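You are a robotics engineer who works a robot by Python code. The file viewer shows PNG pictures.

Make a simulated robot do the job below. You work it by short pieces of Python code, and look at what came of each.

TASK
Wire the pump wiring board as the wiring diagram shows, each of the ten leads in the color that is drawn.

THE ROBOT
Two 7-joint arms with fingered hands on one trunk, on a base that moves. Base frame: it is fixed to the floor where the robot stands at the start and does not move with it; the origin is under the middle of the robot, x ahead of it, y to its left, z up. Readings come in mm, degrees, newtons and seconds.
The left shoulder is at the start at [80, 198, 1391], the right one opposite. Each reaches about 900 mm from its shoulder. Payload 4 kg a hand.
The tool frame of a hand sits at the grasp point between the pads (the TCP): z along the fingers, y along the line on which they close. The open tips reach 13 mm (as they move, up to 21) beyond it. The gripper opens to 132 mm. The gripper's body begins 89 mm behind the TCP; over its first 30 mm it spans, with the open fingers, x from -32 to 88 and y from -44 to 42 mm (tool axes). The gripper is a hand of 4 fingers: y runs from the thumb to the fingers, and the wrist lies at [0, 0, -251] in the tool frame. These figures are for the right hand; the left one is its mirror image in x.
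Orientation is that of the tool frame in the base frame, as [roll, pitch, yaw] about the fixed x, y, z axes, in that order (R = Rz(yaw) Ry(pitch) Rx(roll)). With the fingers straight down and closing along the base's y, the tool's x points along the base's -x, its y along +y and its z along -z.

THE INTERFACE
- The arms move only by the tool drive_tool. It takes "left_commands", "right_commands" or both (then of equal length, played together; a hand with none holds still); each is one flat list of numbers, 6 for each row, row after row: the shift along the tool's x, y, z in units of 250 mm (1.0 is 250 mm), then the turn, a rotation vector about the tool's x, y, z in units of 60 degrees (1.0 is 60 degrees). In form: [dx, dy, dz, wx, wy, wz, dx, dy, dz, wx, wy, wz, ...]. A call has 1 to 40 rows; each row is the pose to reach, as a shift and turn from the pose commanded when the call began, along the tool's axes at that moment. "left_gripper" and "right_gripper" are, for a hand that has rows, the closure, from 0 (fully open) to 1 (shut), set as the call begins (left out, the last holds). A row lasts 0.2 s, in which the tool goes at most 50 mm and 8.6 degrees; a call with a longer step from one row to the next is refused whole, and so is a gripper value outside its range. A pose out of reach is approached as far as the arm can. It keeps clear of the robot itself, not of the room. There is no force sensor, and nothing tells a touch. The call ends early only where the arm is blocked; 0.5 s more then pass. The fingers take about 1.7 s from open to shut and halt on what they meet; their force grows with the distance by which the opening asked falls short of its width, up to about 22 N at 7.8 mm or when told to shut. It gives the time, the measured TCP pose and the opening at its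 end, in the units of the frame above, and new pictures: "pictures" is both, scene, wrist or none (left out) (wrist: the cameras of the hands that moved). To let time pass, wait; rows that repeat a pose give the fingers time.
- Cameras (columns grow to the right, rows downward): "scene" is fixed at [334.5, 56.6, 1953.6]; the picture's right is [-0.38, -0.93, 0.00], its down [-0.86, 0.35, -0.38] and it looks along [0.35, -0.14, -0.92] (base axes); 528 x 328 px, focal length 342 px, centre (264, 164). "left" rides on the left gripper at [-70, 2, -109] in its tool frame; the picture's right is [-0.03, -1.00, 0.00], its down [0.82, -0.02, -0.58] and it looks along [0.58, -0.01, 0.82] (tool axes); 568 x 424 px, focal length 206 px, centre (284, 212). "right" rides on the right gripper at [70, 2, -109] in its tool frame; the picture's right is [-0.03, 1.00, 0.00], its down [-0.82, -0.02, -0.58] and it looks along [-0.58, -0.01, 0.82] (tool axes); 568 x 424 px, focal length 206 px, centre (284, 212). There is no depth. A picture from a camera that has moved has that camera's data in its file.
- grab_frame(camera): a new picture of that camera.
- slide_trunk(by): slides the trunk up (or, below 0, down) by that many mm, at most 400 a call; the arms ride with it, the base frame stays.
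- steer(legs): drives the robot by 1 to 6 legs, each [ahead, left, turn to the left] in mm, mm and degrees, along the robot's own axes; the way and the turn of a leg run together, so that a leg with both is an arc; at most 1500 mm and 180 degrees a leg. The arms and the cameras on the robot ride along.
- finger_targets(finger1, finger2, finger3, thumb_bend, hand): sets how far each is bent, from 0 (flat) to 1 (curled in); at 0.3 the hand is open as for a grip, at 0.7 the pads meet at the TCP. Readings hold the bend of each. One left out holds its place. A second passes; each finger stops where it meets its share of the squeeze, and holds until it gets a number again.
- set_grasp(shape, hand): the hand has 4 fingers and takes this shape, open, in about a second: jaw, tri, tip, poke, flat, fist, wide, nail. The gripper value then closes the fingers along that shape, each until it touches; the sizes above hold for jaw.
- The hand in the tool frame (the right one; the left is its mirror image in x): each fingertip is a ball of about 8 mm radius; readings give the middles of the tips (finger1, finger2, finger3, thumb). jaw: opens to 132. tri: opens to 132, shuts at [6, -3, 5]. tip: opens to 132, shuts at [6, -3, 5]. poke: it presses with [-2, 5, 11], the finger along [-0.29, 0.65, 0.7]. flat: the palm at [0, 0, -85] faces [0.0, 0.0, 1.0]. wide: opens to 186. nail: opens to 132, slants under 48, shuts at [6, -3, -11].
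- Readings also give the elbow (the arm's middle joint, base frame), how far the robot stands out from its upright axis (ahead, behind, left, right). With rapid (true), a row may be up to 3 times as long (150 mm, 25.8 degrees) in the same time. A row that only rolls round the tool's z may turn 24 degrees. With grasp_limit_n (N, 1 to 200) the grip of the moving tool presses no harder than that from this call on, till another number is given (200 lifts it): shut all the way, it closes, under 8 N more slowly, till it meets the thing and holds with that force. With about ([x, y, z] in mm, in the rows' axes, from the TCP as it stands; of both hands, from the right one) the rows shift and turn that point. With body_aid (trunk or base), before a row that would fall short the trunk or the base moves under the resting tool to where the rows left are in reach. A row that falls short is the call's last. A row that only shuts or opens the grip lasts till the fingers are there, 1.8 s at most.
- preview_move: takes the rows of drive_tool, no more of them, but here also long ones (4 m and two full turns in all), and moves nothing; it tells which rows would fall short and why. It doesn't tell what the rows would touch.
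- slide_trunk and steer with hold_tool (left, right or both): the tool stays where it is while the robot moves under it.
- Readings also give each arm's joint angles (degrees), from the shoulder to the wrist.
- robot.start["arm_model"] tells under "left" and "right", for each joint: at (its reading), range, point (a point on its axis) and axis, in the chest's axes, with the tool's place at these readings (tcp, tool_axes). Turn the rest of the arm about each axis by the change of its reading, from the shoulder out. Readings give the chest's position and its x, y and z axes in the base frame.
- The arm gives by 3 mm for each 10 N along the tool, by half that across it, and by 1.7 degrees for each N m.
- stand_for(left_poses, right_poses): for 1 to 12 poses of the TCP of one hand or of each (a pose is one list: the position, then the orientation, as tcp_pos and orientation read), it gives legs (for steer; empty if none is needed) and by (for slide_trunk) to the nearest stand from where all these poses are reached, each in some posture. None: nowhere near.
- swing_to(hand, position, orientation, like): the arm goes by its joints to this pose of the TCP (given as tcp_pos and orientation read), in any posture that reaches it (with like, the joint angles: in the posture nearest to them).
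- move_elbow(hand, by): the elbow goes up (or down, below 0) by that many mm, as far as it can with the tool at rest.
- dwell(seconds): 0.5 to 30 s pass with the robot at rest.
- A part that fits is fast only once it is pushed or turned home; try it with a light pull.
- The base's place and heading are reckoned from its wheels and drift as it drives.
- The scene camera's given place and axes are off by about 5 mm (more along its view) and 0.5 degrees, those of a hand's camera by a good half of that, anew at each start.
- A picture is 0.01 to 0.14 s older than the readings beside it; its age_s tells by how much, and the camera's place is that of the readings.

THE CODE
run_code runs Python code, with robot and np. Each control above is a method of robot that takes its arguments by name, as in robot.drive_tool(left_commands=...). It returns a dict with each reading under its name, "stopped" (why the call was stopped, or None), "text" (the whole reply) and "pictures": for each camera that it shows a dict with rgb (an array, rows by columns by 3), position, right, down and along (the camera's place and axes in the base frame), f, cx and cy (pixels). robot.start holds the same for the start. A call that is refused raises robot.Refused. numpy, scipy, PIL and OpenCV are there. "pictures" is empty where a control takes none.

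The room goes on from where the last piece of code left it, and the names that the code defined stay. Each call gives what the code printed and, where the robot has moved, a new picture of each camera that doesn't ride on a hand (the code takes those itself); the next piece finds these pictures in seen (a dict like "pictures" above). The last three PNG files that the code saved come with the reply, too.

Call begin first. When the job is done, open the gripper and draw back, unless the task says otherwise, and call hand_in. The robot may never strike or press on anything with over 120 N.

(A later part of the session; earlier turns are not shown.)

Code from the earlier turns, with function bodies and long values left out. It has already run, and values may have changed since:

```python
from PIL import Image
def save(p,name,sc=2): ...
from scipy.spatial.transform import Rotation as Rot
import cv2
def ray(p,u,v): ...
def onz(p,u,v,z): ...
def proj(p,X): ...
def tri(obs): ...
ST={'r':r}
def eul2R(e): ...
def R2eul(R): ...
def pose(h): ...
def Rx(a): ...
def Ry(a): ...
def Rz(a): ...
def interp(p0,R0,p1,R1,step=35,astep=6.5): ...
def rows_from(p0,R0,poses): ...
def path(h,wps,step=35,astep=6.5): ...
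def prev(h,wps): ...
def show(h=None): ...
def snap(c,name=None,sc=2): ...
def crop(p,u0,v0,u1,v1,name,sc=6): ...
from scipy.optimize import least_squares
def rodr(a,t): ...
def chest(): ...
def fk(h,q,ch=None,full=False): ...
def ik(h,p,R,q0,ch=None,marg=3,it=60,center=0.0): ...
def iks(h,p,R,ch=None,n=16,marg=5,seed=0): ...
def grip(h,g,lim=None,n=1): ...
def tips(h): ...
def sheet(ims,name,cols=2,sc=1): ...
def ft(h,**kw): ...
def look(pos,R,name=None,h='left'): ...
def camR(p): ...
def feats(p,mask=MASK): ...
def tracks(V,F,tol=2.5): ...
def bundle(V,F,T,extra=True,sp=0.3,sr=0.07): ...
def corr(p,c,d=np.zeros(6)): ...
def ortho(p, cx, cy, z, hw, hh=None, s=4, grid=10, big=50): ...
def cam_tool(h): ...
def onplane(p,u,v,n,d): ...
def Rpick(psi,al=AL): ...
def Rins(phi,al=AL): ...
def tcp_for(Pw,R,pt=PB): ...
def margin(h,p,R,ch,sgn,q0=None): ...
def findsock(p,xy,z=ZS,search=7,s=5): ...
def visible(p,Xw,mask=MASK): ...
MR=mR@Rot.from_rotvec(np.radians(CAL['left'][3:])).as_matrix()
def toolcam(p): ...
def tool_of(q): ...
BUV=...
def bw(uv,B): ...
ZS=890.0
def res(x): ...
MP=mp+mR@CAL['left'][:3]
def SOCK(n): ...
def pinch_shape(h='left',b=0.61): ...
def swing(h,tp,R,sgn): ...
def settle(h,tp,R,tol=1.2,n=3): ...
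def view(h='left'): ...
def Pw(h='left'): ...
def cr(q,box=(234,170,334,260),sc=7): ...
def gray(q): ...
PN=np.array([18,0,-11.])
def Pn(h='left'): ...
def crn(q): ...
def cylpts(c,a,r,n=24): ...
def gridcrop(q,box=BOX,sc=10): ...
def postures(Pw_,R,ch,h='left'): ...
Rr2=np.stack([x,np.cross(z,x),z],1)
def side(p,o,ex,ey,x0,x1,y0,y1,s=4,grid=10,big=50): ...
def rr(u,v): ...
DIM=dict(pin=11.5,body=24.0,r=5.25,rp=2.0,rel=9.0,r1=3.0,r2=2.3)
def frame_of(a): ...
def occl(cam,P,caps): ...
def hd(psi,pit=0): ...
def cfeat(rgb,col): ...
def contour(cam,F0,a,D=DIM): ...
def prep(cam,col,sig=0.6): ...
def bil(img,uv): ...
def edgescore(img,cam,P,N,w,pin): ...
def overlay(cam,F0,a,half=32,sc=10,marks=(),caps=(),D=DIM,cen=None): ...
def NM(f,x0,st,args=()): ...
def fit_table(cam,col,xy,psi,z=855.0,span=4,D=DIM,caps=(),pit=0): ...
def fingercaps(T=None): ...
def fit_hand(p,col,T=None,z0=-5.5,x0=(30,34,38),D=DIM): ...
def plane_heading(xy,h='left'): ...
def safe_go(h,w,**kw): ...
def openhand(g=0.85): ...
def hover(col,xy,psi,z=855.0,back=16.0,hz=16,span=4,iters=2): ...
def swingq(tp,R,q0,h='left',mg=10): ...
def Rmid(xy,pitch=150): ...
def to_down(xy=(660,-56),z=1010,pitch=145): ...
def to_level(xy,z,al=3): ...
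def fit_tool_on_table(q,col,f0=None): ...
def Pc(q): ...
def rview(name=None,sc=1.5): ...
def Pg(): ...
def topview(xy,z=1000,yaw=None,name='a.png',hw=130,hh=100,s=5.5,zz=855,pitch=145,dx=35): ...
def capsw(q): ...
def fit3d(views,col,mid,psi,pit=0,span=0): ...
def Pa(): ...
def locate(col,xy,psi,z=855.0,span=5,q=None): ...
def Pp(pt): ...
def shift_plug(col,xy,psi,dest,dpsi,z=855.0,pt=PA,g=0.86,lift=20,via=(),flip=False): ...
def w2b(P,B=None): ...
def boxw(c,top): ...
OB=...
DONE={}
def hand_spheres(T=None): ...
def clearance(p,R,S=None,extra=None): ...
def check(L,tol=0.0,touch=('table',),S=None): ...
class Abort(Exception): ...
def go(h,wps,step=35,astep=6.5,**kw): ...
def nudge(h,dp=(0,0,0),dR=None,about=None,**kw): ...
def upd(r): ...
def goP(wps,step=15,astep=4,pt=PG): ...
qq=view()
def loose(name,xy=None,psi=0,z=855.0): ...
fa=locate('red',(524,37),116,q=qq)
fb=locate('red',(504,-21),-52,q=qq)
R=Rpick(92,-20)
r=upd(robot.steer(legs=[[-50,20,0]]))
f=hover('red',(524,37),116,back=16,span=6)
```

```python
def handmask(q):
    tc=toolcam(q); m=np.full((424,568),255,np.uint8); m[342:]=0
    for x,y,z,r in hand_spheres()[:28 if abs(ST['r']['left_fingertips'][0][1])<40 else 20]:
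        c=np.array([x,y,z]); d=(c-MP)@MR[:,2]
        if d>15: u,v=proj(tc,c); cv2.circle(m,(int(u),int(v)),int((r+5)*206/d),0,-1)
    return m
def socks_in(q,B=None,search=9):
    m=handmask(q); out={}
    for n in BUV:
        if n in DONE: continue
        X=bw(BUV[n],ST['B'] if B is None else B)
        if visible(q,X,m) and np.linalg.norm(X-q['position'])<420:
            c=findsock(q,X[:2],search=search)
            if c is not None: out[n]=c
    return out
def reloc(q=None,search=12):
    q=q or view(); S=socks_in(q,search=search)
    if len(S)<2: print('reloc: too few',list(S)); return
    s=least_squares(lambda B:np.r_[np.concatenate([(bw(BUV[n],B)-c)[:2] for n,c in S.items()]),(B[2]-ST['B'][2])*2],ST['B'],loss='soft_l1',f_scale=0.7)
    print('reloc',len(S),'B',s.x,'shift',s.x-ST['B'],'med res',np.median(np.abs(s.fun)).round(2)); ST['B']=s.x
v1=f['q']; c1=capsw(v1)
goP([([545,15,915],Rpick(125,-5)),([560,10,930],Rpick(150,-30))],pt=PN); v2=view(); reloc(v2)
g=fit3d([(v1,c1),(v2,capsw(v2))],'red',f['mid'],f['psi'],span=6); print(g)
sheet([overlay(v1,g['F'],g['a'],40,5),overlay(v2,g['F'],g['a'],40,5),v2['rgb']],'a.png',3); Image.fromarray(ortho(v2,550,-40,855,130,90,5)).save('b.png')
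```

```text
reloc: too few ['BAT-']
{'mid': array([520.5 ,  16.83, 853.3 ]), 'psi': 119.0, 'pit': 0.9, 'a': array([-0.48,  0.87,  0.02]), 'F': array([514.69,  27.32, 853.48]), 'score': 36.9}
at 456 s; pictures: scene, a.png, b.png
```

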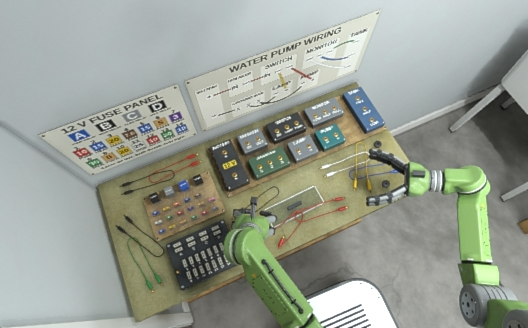

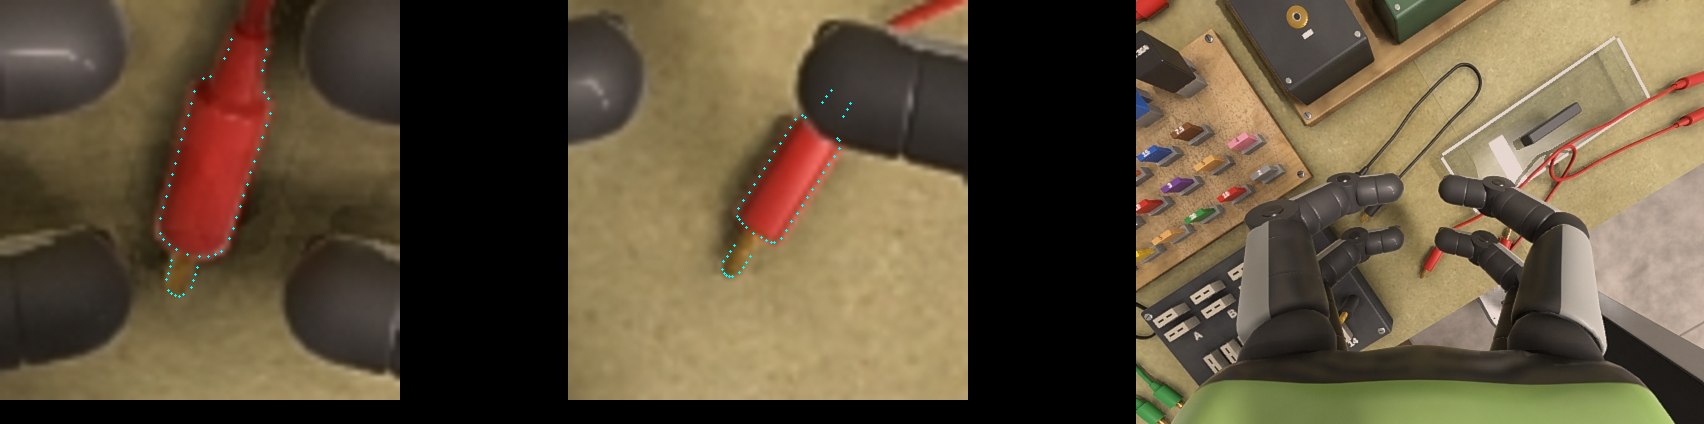

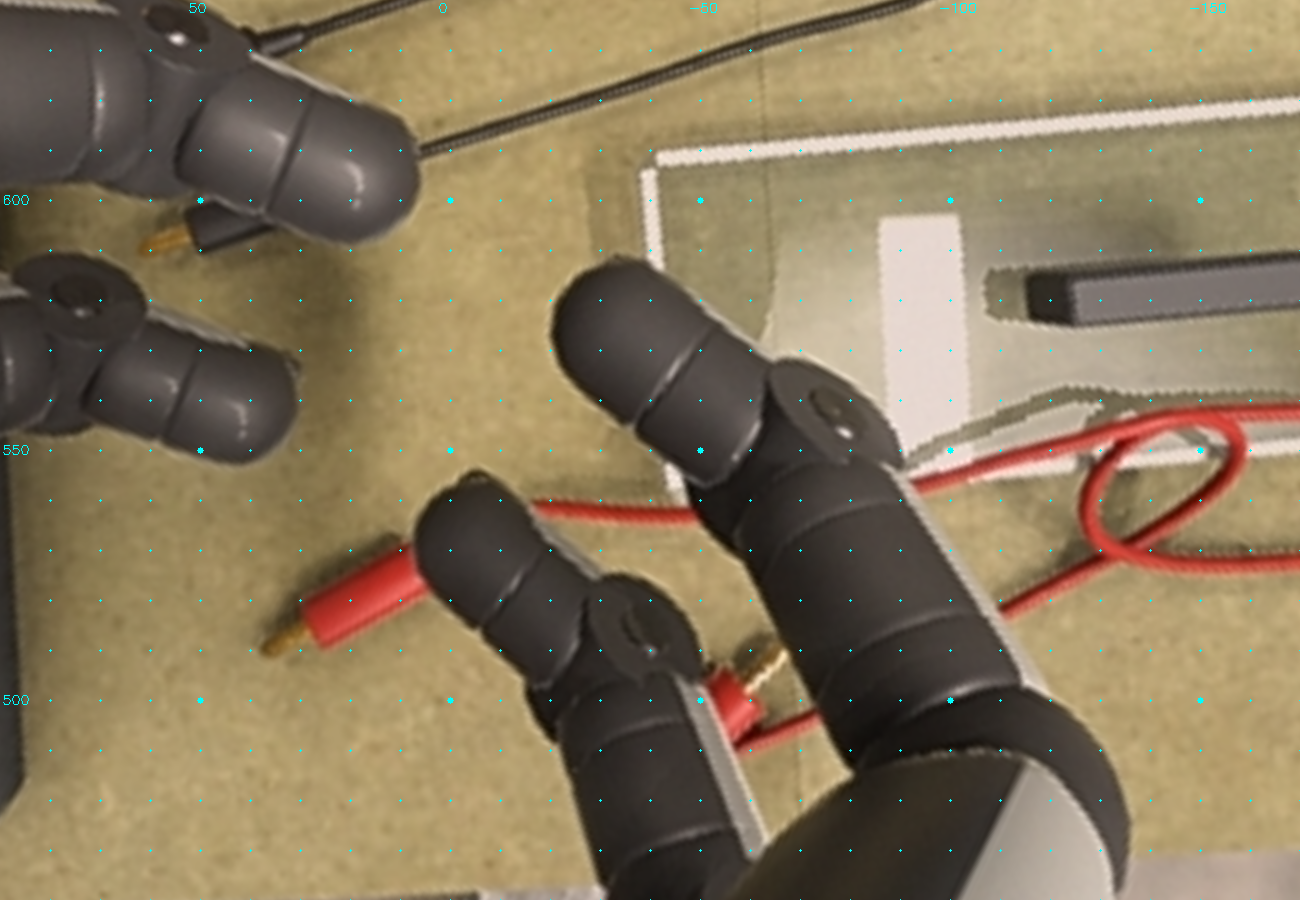

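```python
HELD={}
def descend_close(f,col,z=855.0,press=2.3,lim=6):
    e=f['err']
    nudge('left',[e[0],e[1],z+7-Pn()[2]],Rz(f['dps']) if abs(f['dps'])>1.5 else None,PN,step=5,hold=1)
    nudge('left',[0,0,z+3-press-Pn()[2]],step=3,hold=2); print('down',Pn())
    q0=view(); h0=fit_hand(q0,col,z0=-8.2); print('before',h0['x'],h0['score'])
    grip('left',0.98,lim); upd(robot.dwell(seconds=0.6)); tips('left')
    HELD.clear(); HELD.update(col=col,x0=h0['x'][0]); return q0
def fit_held(q=None,sx=0.8):
    q=q or view(); cam=toolcam(q); img=prep(cam,HELD['col']); caps=fingercaps()
    def par(x):
        a=np.array([1,np.tan(np.radians(x[3])),np.tan(np.radians(x[2]))]); a/=np.linalg.norm(a); return np.array([18,x[1],x[4]])+a*(x[0]-18),a
    def f(x,vis):
        P,N,w,pn=contour(cam,*par(x)); return -edgescore(img,cam,P,N,w*vis+1e-6,pn)+0.004*x[2]**2+0.01*x[3]**2+0.05*(x[4]+5.5)**2+0.5*((x[0]-HELD['x0'])/sx)**2
    def visof(x): return occl(cam,contour(cam,*par(x))[0],caps)
    g=sorted((f(x,visof(x)),x) for x in [(HELD['x0'],yy,tt,0,zz) for yy in(-2,-1,0,1,2) for tt in(-16,-8,0,8) for zz in np.arange(-11,0.1,1.0)])
    best=None
    for c in g[:2]:
        x=np.array(c[1],float)
        for k in range(2): s=NM(f,x,[.5,.6,3,2,.7],(visof(x),)); x=s.x
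        if best is None or s.fun<best.fun: best=s
    x=best.x; F_,a=par(x); o=dict(F=F_,a=a,tip=F_+a*DIM['pin'],x=x,score=round(float(-best.fun),1),cam=cam,caps=caps,q=q)
    o['im']=overlay(cam,F_,a,42,6,caps=caps,cen=np.array([12,0,-6.])); print('held: front,y,tilt,yaw,z',x,'tip',o['tip'],o['score']); HELD['fit']=o; return o
loose('b',(495,-48),-50)
f=hover('red',(520.5,17),119,back=16,span=3)
q0=descend_close(f,'red'); ims=[crn(q0)]
nudge('left',[0,0,27],step=7,hold=1); ims.append(fit_held()['im'])
grip('left',0.98,14); upd(robot.dwell(seconds=1)); tips('left'); ims.append(fit_held()['im'])
sheet(ims,'a.png',3,0.8)
```

```text
fit [520.92  16.24 855.  ] 118.8 score 35.1 err [ 0.04 -0.49] -0.1
down [522.67  15.37 858.27]
before [33.01  0.28 -0.19 -0.21 -7.99] 34.4
nail 6.5 [0.76, 0.73, 0.73, 0.88] [[-17.9, 7.0, -13.3], [17.0, 11.3, -11.6], [18.2, -10.2, -11.9], [-19.2, -9.1, -13.3]]
held: front,y,tilt,yaw,z [33.2  -0.21  0.34 -0.4  -7.38] tip [45.2  -0.4  -7.22] 43.3
nail 3.3 [0.75, 0.73, 0.73, 0.6] [[-18.1, 7.9, -10.8], [17.5, 10.8, -10.1], [17.4, -11.8, -10.0], [-18.8, -9.7, -11.3]]
held: front,y,tilt,yaw,z [33.1  -0.14 -1.27 -0.17 -5.41] tip [45.09 -0.22 -6.01] 43.0
at 467 s; pictures: scene, a.png
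```

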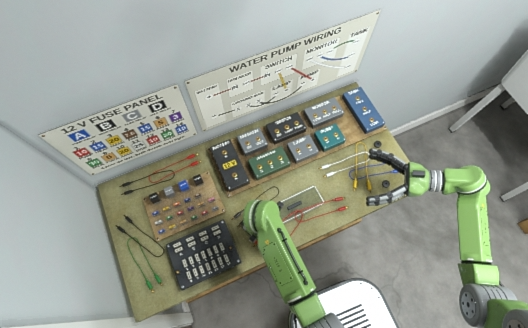

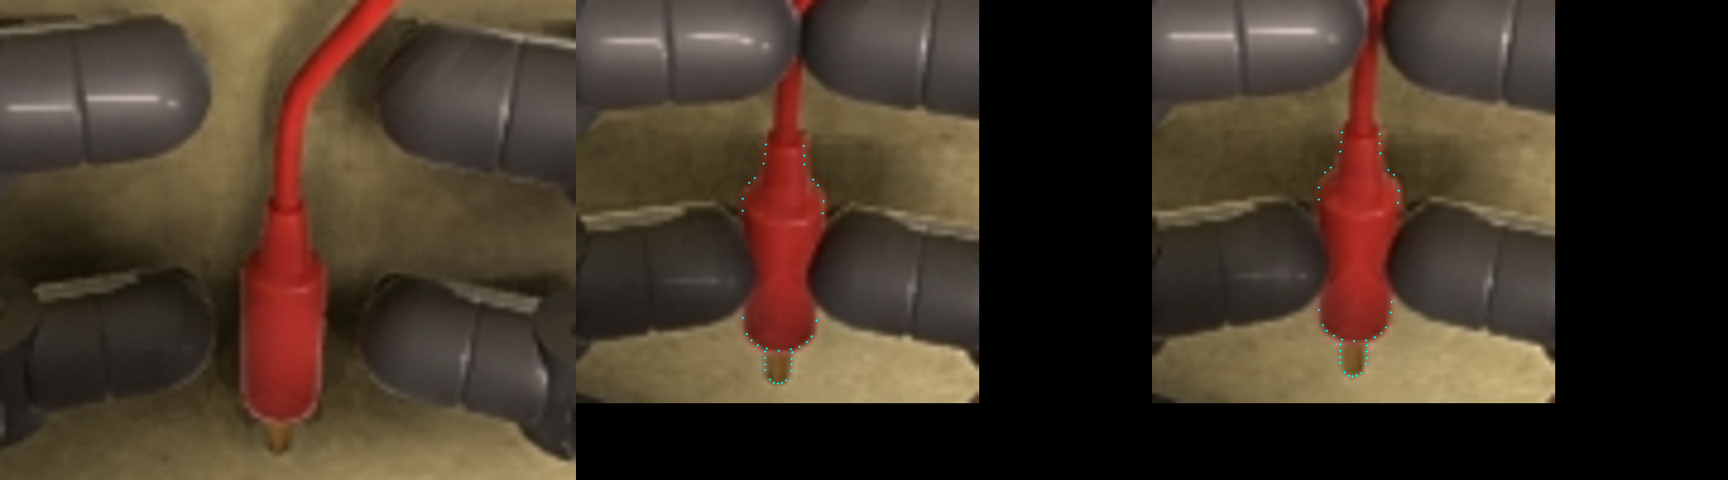

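```python
ims=[]
for i in range(2): ft('left',finger1=0.61,thumb_bend=0.58); tips('left')
ims.append(cr(view(),(204,120,364,280),3))
for i in range(2): ft('left',finger1=0.71,thumb_bend=0.70); tips('left')
ims.append(cr(view(),(204,120,364,280),3)); ims.append(fit_held()['im'])
sheet(ims,'a.png',3)
```

```text
fingers 13.7 [0.72, 0.73, 0.72, 0.58] [[-18.6, 10.3, -6.4], [17.5, 10.8, -10.1], [17.4, -11.8, -10.0], [-19.0, -20.0, -2.8]]
fingers 17.9 [0.69, 0.73, 0.72, 0.58] [[-18.1, 13.8, -0.6], [17.5, 10.8, -10.1], [17.4, -11.8, -10.0], [-19.0, -20.0, -2.8]]
fingers 0.0 [0.7, 0.73, 0.72, 0.7] [[-17.7, 8.6, 2.5], [17.5, 10.8, -10.1], [17.4, -11.8, -10.0], [-18.8, -2.5, -2.1]]
fingers 0.0 [0.7, 0.73, 0.72, 0.7] [[-18.3, 8.8, 2.6], [17.5, 10.8, -10.1], [17.4, -11.8, -10.0], [-18.8, -2.5, -2.1]]
held: front,y,tilt,yaw,z [33.09  0.03 -1.76 -3.66 -5.21] tip [45.02 -1.7  -6.04] 42.6
at 471 s; pictures: scene, a.png
```

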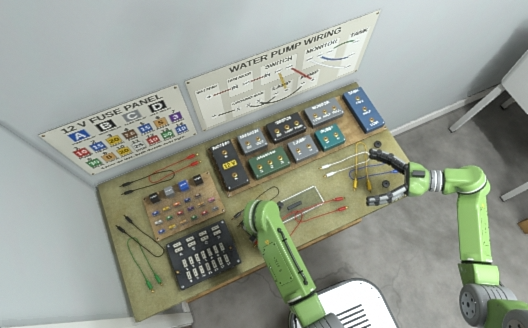

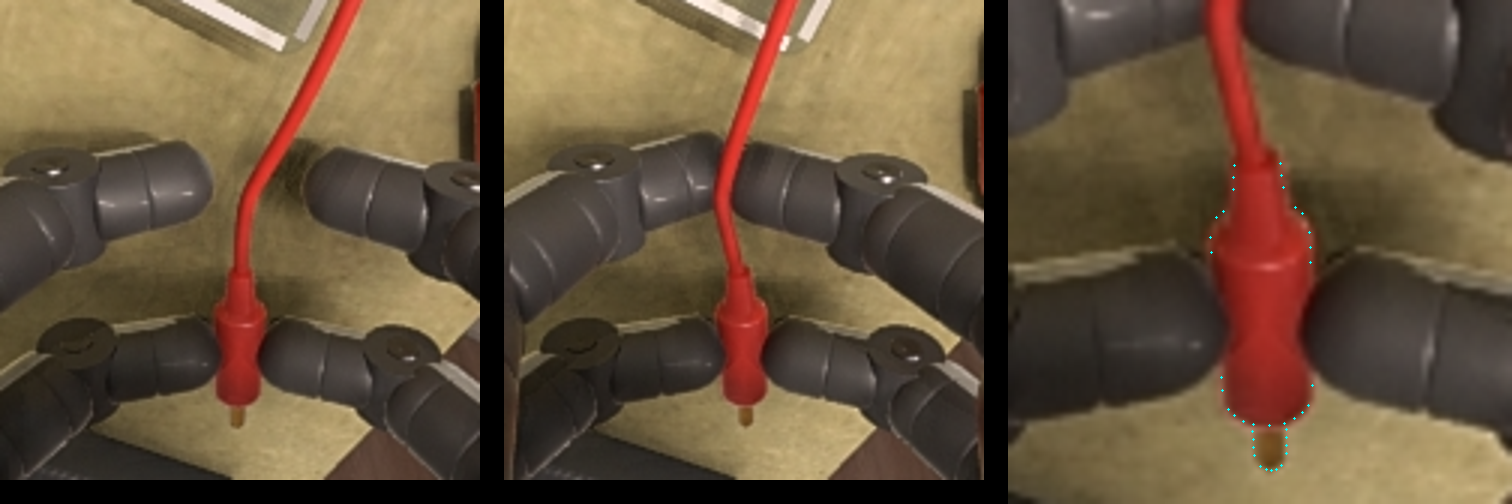

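```python
ft('left',thumb_bend=0.665); tips('left')
ims=[fit_held()['im']]
loose('b')
goP([([530,-10,930],Rpick(119,0)),([570,-90,1010],Rpick(140,-12))]); ims.append(fit_held()['im']); ims.append(rview()[1]); ims.append(HELD['fit']['q']['rgb'])
tips('left'); sheet(ims,'a.png',2)
```

```text
fingers 0.0 [0.71, 0.73, 0.72, 0.67] [[-18.8, 7.2, 5.2], [17.5, 10.8, -10.1], [17.4, -11.8, -10.0], [-19.2, -6.7, -2.2]]
held: front,y,tilt,yaw,z [33.11 -0.08 -2.   -1.91 -5.21] tip [45.07 -0.98 -6.15] 41.8
held: front,y,tilt,yaw,z [33.27 -0.    6.85 -1.8  -3.41] tip [45.06 -0.85 -0.16] 51.9
fingers 0.0 [0.71, 0.73, 0.73, 0.67] [[-18.8, 7.2, 5.2], [18.4, 9.7, -10.2], [17.7, -11.0, -10.1], [-19.2, -6.7, -2.2]]
at 479 s; pictures: scene, a.png
```

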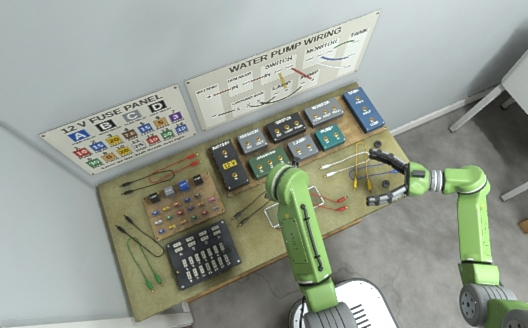

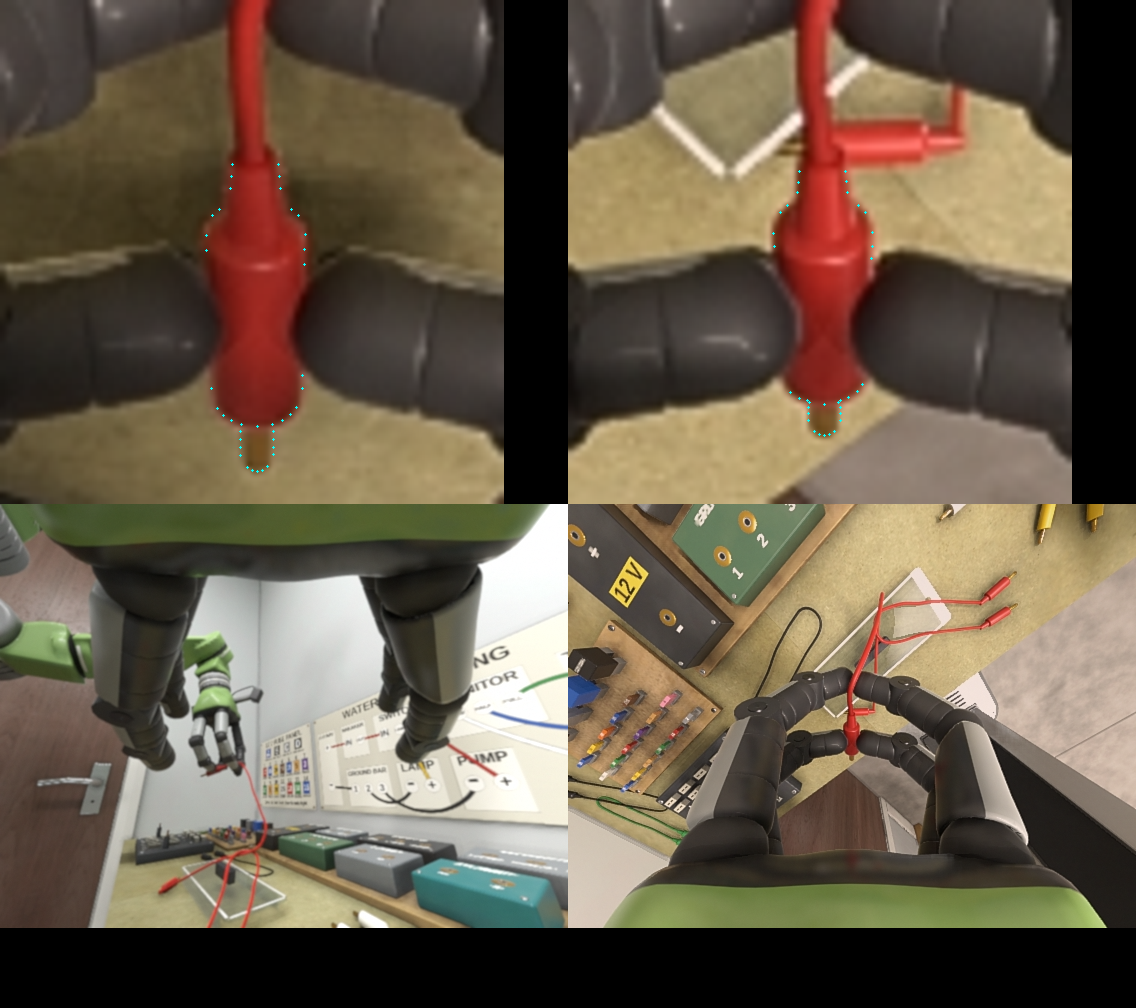

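```python
def status():
    o=fit_held(); return [o['im'],rview()[1],o['q']['rgb']]
ims=[]
goP([([600,-120,1090],Rpick(160,-25))],step=10); ims+=status()
goP([([610,-130,1160],Rpick(165,-35))],step=10); ims+=status()
tips('left'); show('left'); sheet(ims,'a.png',3)
```

```text
held: front,y,tilt,yaw,z [33.26  0.11  7.31 -1.39 -3.79] tip [45.03 -0.55 -0.32] 48.5
held: front,y,tilt,yaw,z [33.27  0.06  5.55 -1.25 -3.37] tip [45.14 -0.53 -0.73] 52.8
fingers 0.0 [0.71, 0.73, 0.73, 0.67] [[-18.8, 7.2, 5.2], [18.4, 9.7, -10.2], [17.7, -11.0, -10.1], [-19.2, -6.7, -2.2]]
left [628.9, -136.4, 1167.0] [-180.0, 35.2, 165.0] gap 0.0 J [-10.7, -31.1, 96.3, 65.1, 41.7, -117.1, 126.2] elb [235.6, -49.1, 1204.5]
at 486 s; pictures: scene, a.png
```

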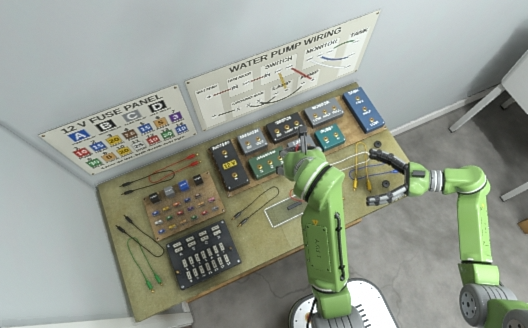

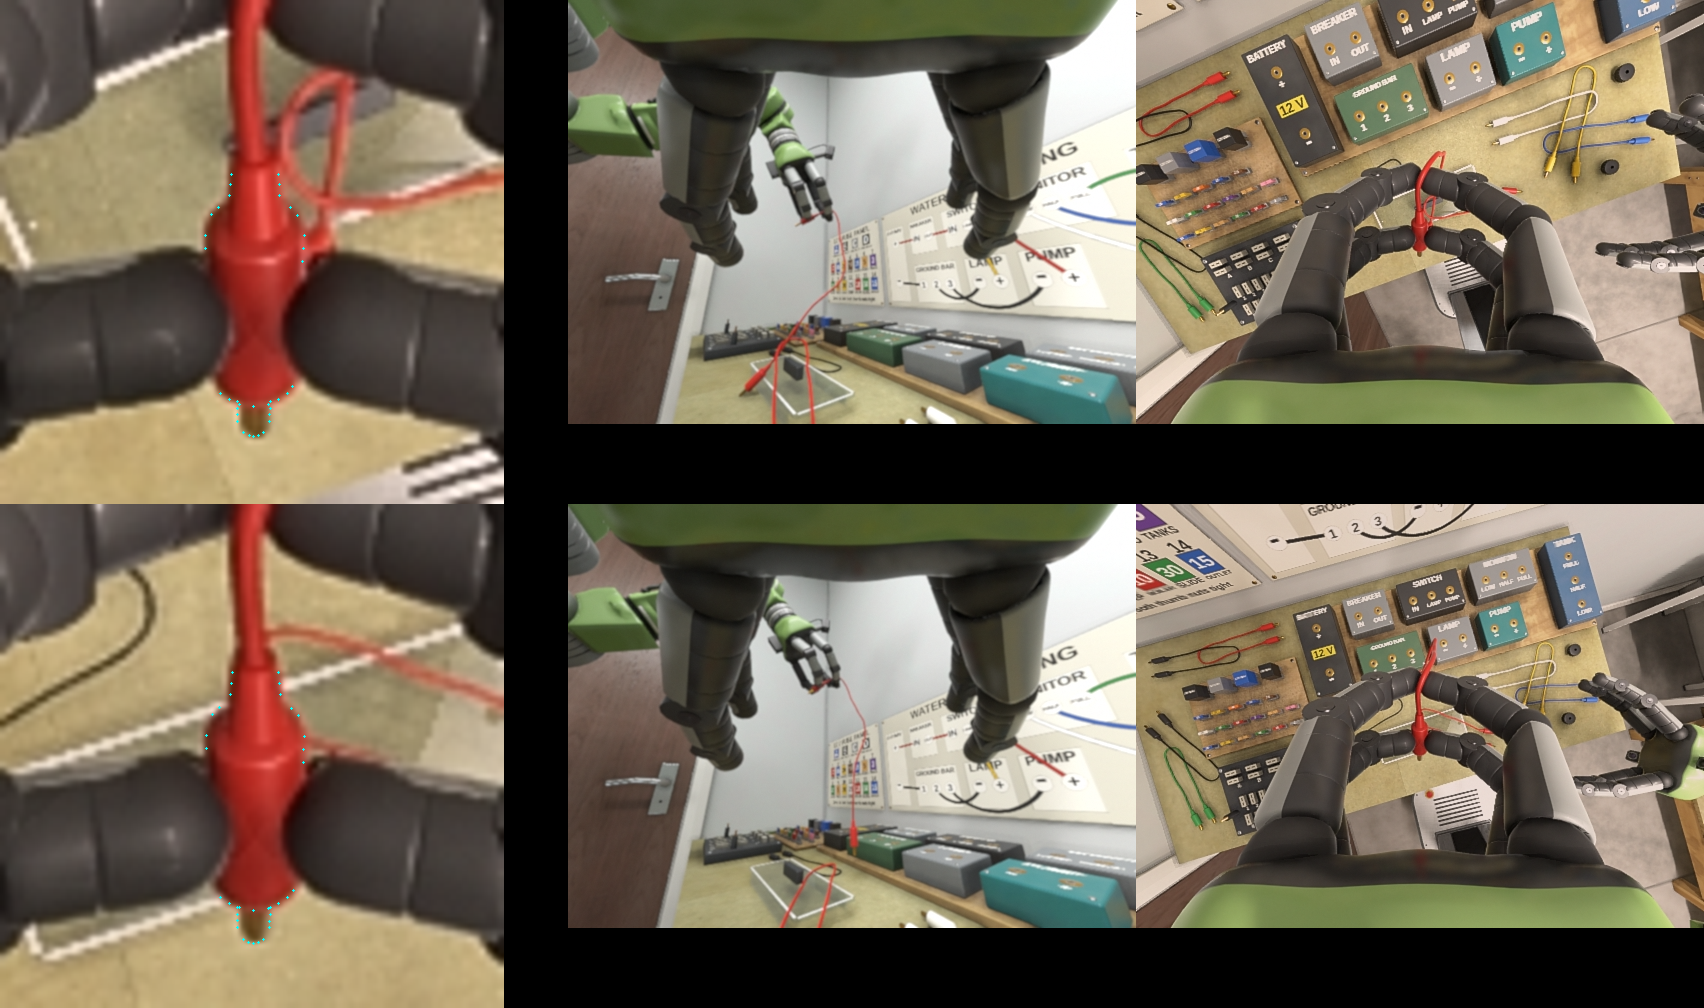

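```python
qr,im=rview(); P_=Pg(); n=hd(165+90)
for nm,uv in [('tip',(852-568,853-504)),('rear',(854-568,826-504)),('bend',(864-568,722-504)),('apex',(843-568,680-504))]:
    print(nm,onplane(qr,568-uv[0],424-uv[1],n,n@P_))
reloc(HELD['fit']['q'])
goP([([640,-110,1215],Rpick(170,-48))],step=10)
goP([([672,15,1215],Rpick(180,-48))],step=12)
upd(robot.dwell(seconds=2)); ims=status(); show('left'); sheet(ims,'a.png',3)
crop(snap('scene'),180,100,340,230,'b.png',6)
```

```text
tip [ 670.02 -147.42  888.46]
rear [ 674.06 -148.5   924.  ]
bend [ 698.17 -154.96 1097.37]
apex [ 659.45 -144.59 1182.6 ]
reloc: too few []
pose err [-0.35  2.97 -0.86] 0.3 []
held: front,y,tilt,yaw,z [33.04  0.06  5.23 -1.21 -3.49] tip [44.92 -0.51 -1.03] 46.5
left [688.8, 13.4, 1222.8] [179.6, 47.9, -179.9] gap 0.0 J [7.7, -23.8, 92.8, 65.3, 38.0, -104.6, 117.6] elb [260.0, -21.9, 1204.6]
at 494 s; pictures: scene, a.png, b.png
```

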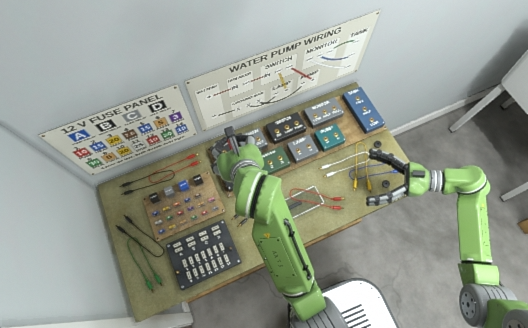

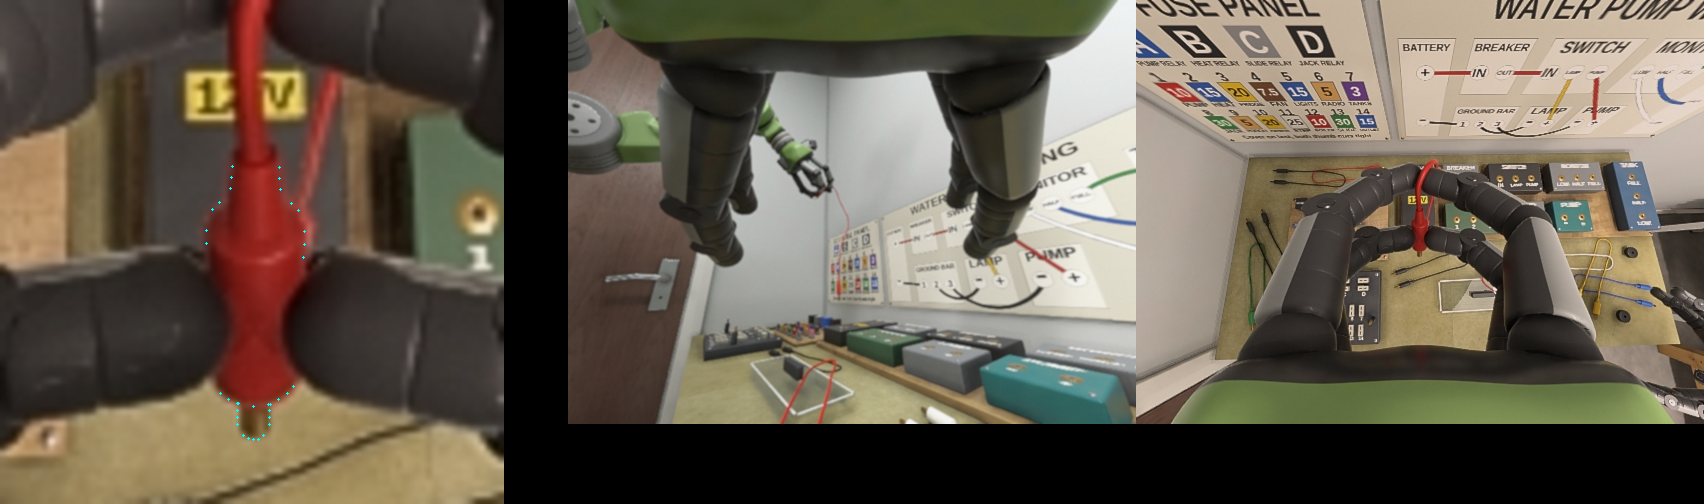

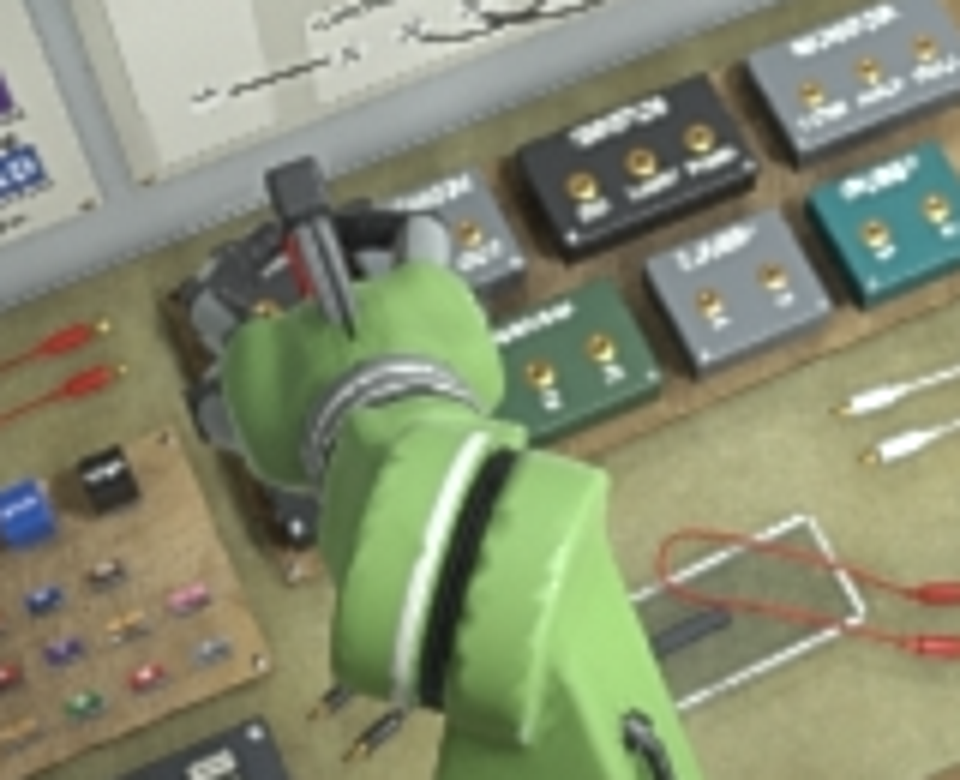

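```python
R=Rpick(180,-48); ims=[]
goP([([672,38,1190],R)],step=10); upd(robot.dwell(seconds=1.5))
goP([([672,38,1156],R)],step=7); ims+=status()[1:]
goP([([700,5,1140],R),([735,-35,1100],R)],step=8); ims+=status()[1:]
sheet(ims,'a.png',2,1.4)
```

```text
held: front,y,tilt,yaw,z [33.14  0.07  4.71 -1.25 -3.24] tip [45.04 -0.52 -1.01] 44.8
held: front,y,tilt,yaw,z [33.16 -0.03  5.37 -1.74 -3.55] tip [45.03 -0.85 -1.01] 38.0
at 502 s; pictures: scene, a.png
```

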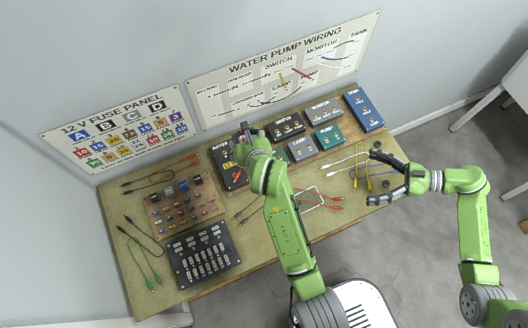

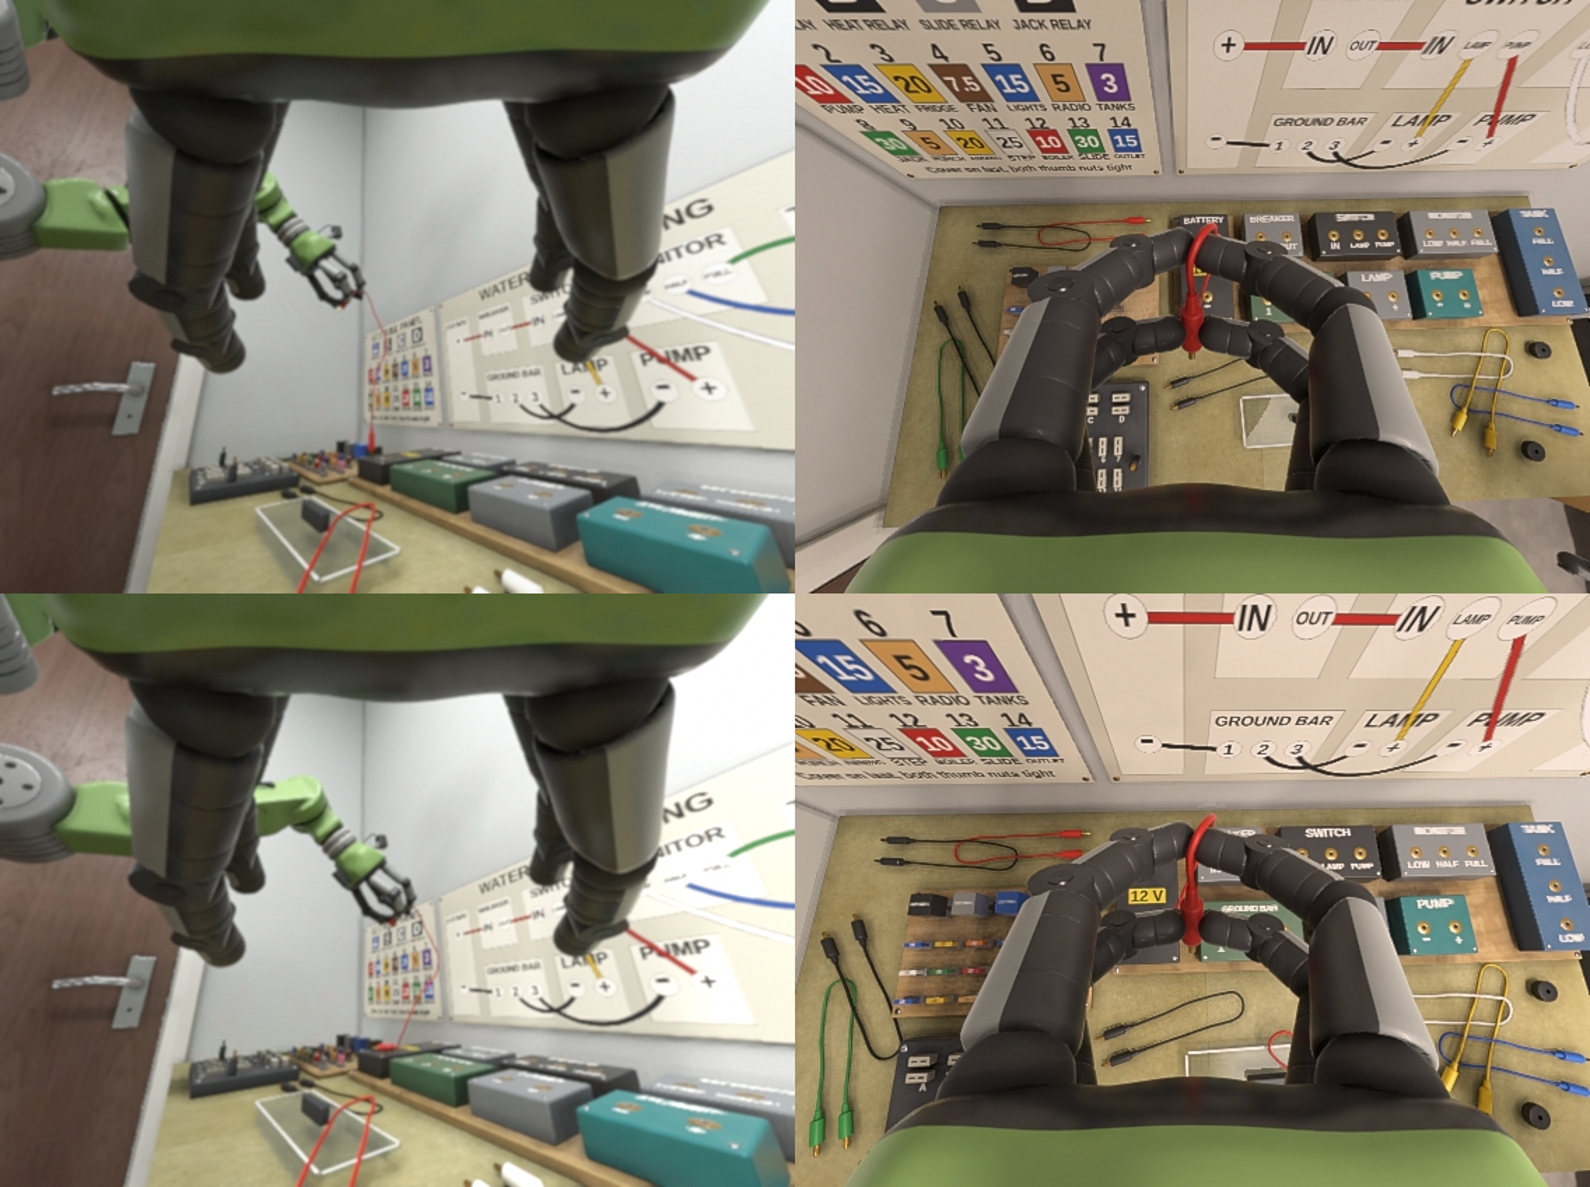

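```python
ims=[]
R=Rmid((790,-62),128)
goP([([790,-62,1020],R)],step=12); ims+=status(); show('left')
to_level((800,-62),990,al=6); ims+=status(); show('left'); print(Pg())
sheet(ims,'a.png',3)
```

```text
held: front,y,tilt,yaw,z [33.2   0.13  4.8  -1.4  -3.41] tip [45.1  -0.54 -1.14] 39.8
left [805.7, -62.4, 1029.3] [179.8, 51.6, 177.8] gap 0.0 J [-2.6, -4.6, 59.5, 48.7, 15.4, -60.7, 107.2] elb [302.9, -40.2, 1148.7]
swing [ -2. -12.  54.  38.   1.   4.  87.] -> [-2.2, -10.3, 49.5, 41.9, -0.9, 3.6, 89.3]
held: front,y,tilt,yaw,z [33.41  0.01  6.77 -1.92 -2.96] tip [45.2  -0.9   0.27] 49.2
left [809.8, -62.1, 1009.3] [-179.0, 84.0, 178.5] gap 0.0 J [-2.2, -10.3, 49.5, 41.9, -0.9, 3.6, 89.3] elb [260.9, -37.9, 1116.9]
[801.96 -61.79 992.03]
at 507 s; pictures: scene, a.png
```

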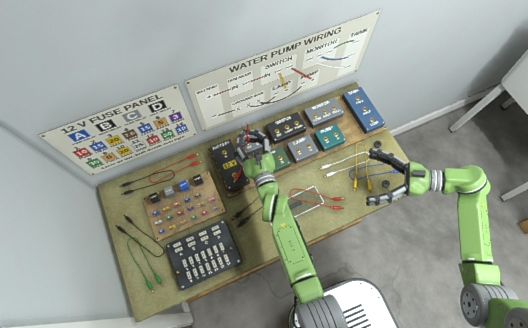

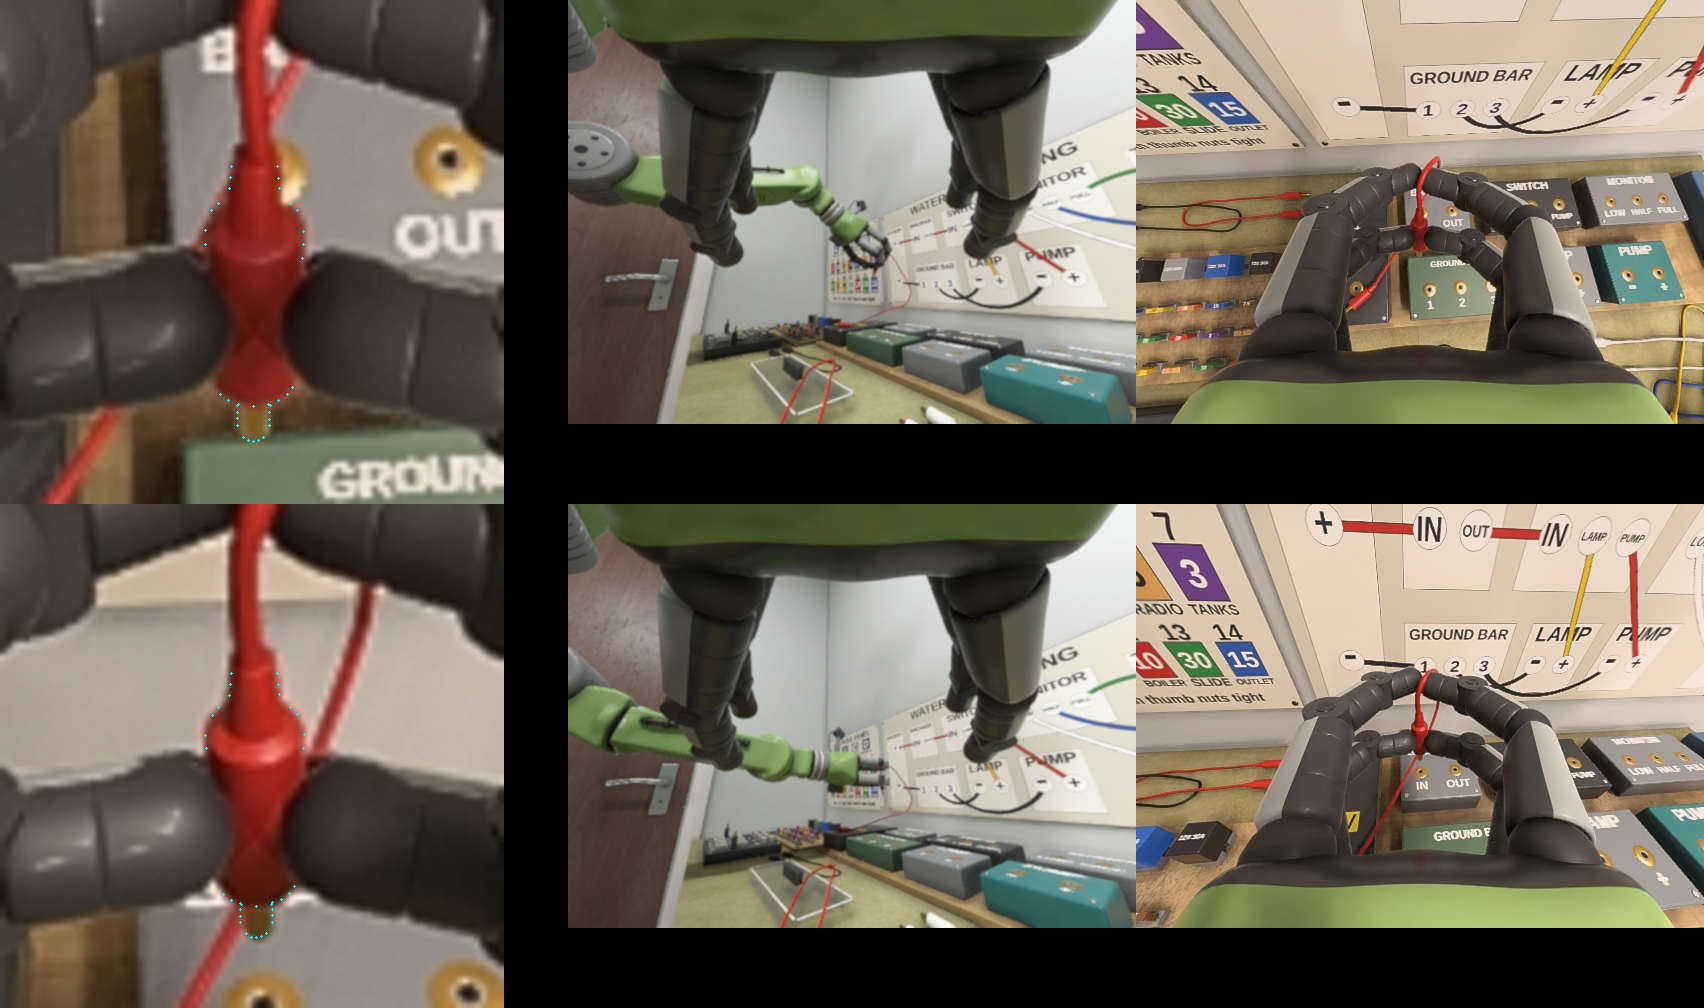

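```python
def pnp(q,search=4,verbose=False):
    pt,Rt=tool_of(q); caps=[(pt+Rt@c,r) for c,r in fingercaps()]
    caps+=[(pt+Rt@np.array(s[:3]),s[3]) for s in hand_spheres()[:28]]
    if HELD.get('fit'): caps+=[(pt+Rt@(HELD['fit']['F']+HELD['fit']['a']*s),r) for s,r in[(10,2),(5,2),(0,5.5),(-8,5.5),(-16,5.5),(-24,5.5)]]
    obs={}
    for n in BUV:
        if n in DONE: continue
        X=SOCK(n)
        if (X-q['position'])@q['along']<30 or np.linalg.norm(X-q['position'])>330: continue
        u,v=proj(q,X)
        if not(12<u<556 and 12<v<335): continue
        if not occl(q,X[None],[(c,r+2.5) for c,r in caps])[0]: continue
        c=findsock(q,X[:2],search=search)
        if c is not None: obs[n]=proj(q,c)
    if not obs: return q,obs
    def mk(x):
        o=dict(q); o['position']=q['position']+x[:3]; R=Rot.from_rotvec(np.radians(x[3:])).as_matrix()@camR(q); o['right'],o['down'],o['along']=R.T; return o
    def res(x):
        o=mk(x); return np.r_[np.concatenate([(proj(o,SOCK(n))-uv)/0.2 for n,uv in obs.items()]),x/[3,3,0.8,0.12,0.12,0.2]]
    s=least_squares(res,np.zeros(6),loss='soft_l1',f_scale=1.5)
    if verbose: print('pnp',list(obs),s.x,'res px',np.abs(s.fun[:2*len(obs)]*0.2).max().round(2))
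    o=mk(s.x); o['d']=s.x; return o,obs
def aim(name,search=4,h=None):
    q=view(); h=h or fit_held(q); o,obs=pnp(q,search,True); pt,Rt=tool_of(o)
    tip=pt+Rt@h['tip']; a=Rt@h['a']; S=SOCK(name); e=S-tip
    print('AIM',name,'err xy',e[:2],'height',round(-e[2],1),'lean deg',np.degrees(a[:2]))
    box=(244,190,324,290); im=cr(q,box,7).copy()
    for X,col in[(S,(0,255,0)),(np.r_[tip[:2],ZS],(0,255,255)),(tip,(255,0,255))]:
        uv=proj(o,X); cv2.drawMarker(im,(int((uv[0]-box[0])*7),int((uv[1]-box[1])*7)),col,cv2.MARKER_CROSS,12,1)
    return dict(e=e,a=a,h=h,im=im,q=q,o=o,tip=tip,n=len(obs))
def upright(a):
    v=np.cross(a,[0,0,-1.]); return Rot.from_rotvec(v/np.linalg.norm(v)*np.arcsin(np.linalg.norm(v))).as_matrix()
upd(robot.drive_tool(right_commands=[0.]*6,right_gripper=0.9))
w=[([700,-300,1020],Rr2),([765,-225,995],Rr2)]; t=prev('right',w); print(t[:200])
if 'every row' in t: go('right',w)
A_=aim('BIN',search=9); print(ST['B'])
```

```text
every row is in reach
right fingertips at the last pose, as now bent (base frame): [[752.0, -217.0, 976.0], [757.0, -209.0, 1011.0], [781.0, -224.0, 1011.0], [777.0, -231.0, 976.0]]
pose err [-4.2  2.3 -1.5] 0.2 []
held: front,y,tilt,yaw,z [33.47  0.01  6.79 -1.97 -2.91] tip [45.26 -0.93  0.33] 48.4
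pnp ['BIN', 'BOUT'] [ 0.34  0.16  0.19 -0.01 -0.01  0.01] res px 0.06
AIM BIN err xy [38.83 -5.02] height 72.6 lean deg [ 0.72 -2.11]
[836.93  17.54   2.79]
at 512 s; pictures: scene
```

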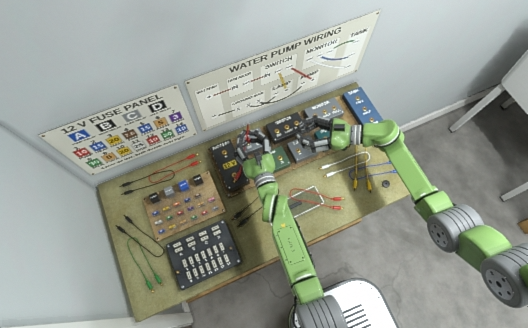

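```python
def move_tip(A_,dh,rot=True,step=8):
    dp=np.r_[A_['e'][:2],-dh]
    dR=upright(A_['a']) if rot and np.degrees(np.linalg.norm(A_['a'][:2]))>0.7 else None
    nudge('left',dp,dR,A_['h']['tip'],step=step,hold=2)
move_tip(A_,35); A_=aim('BIN'); move_tip(A_,-A_['e'][2]-14); A_=aim('BIN'); show('left')
def rside(name,half=45,s=7):
    q=view('right'); S=SOCK(name); d=S-q['position']; d[2]=0; d/=np.linalg.norm(d); ex=np.array([d[1],-d[0],0])
    return side(q,[S[0],S[1],0],ex,[0,0,1],-half,half,875,965,s,10,50),q
sd,qr=rside('BIN')
sheet([A_['im'],sd,A_['q']['rgb']],'a.png',3)
```

```text
held: front,y,tilt,yaw,z [33.35  0.01  7.12 -1.96 -3.03] tip [45.12 -0.92  0.36] 50.6
pnp ['BIN', 'BOUT', 'SPUMP'] [-0.83  0.45  0.46 -0.05 -0.01  0.03] res px 0.08
AIM BIN err xy [-0.2   0.05] height 36.8 lean deg [0.4  0.14]
held: front,y,tilt,yaw,z [33.28  0.    6.04 -1.91 -3.23] tip [45.11 -0.9  -0.36] 39.9
pnp ['BIN', 'SLAMP', 'SPUMP'] [-0.57  0.43  0.25 -0.04 -0.01  0.02] res px 0.05
AIM BIN err xy [ 0.61 -0.06] height 13.9 lean deg [-0.76  0.2 ]
left [848.3, -69.5, 948.6] [163.2, 82.8, 160.8] gap 0.0 J [-3.0, 10.0, 31.3, 27.4, -0.4, 16.9, 80.1] elb [325.5, -41.6, 1125.0]
at 515 s; pictures: scene, a.png
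```

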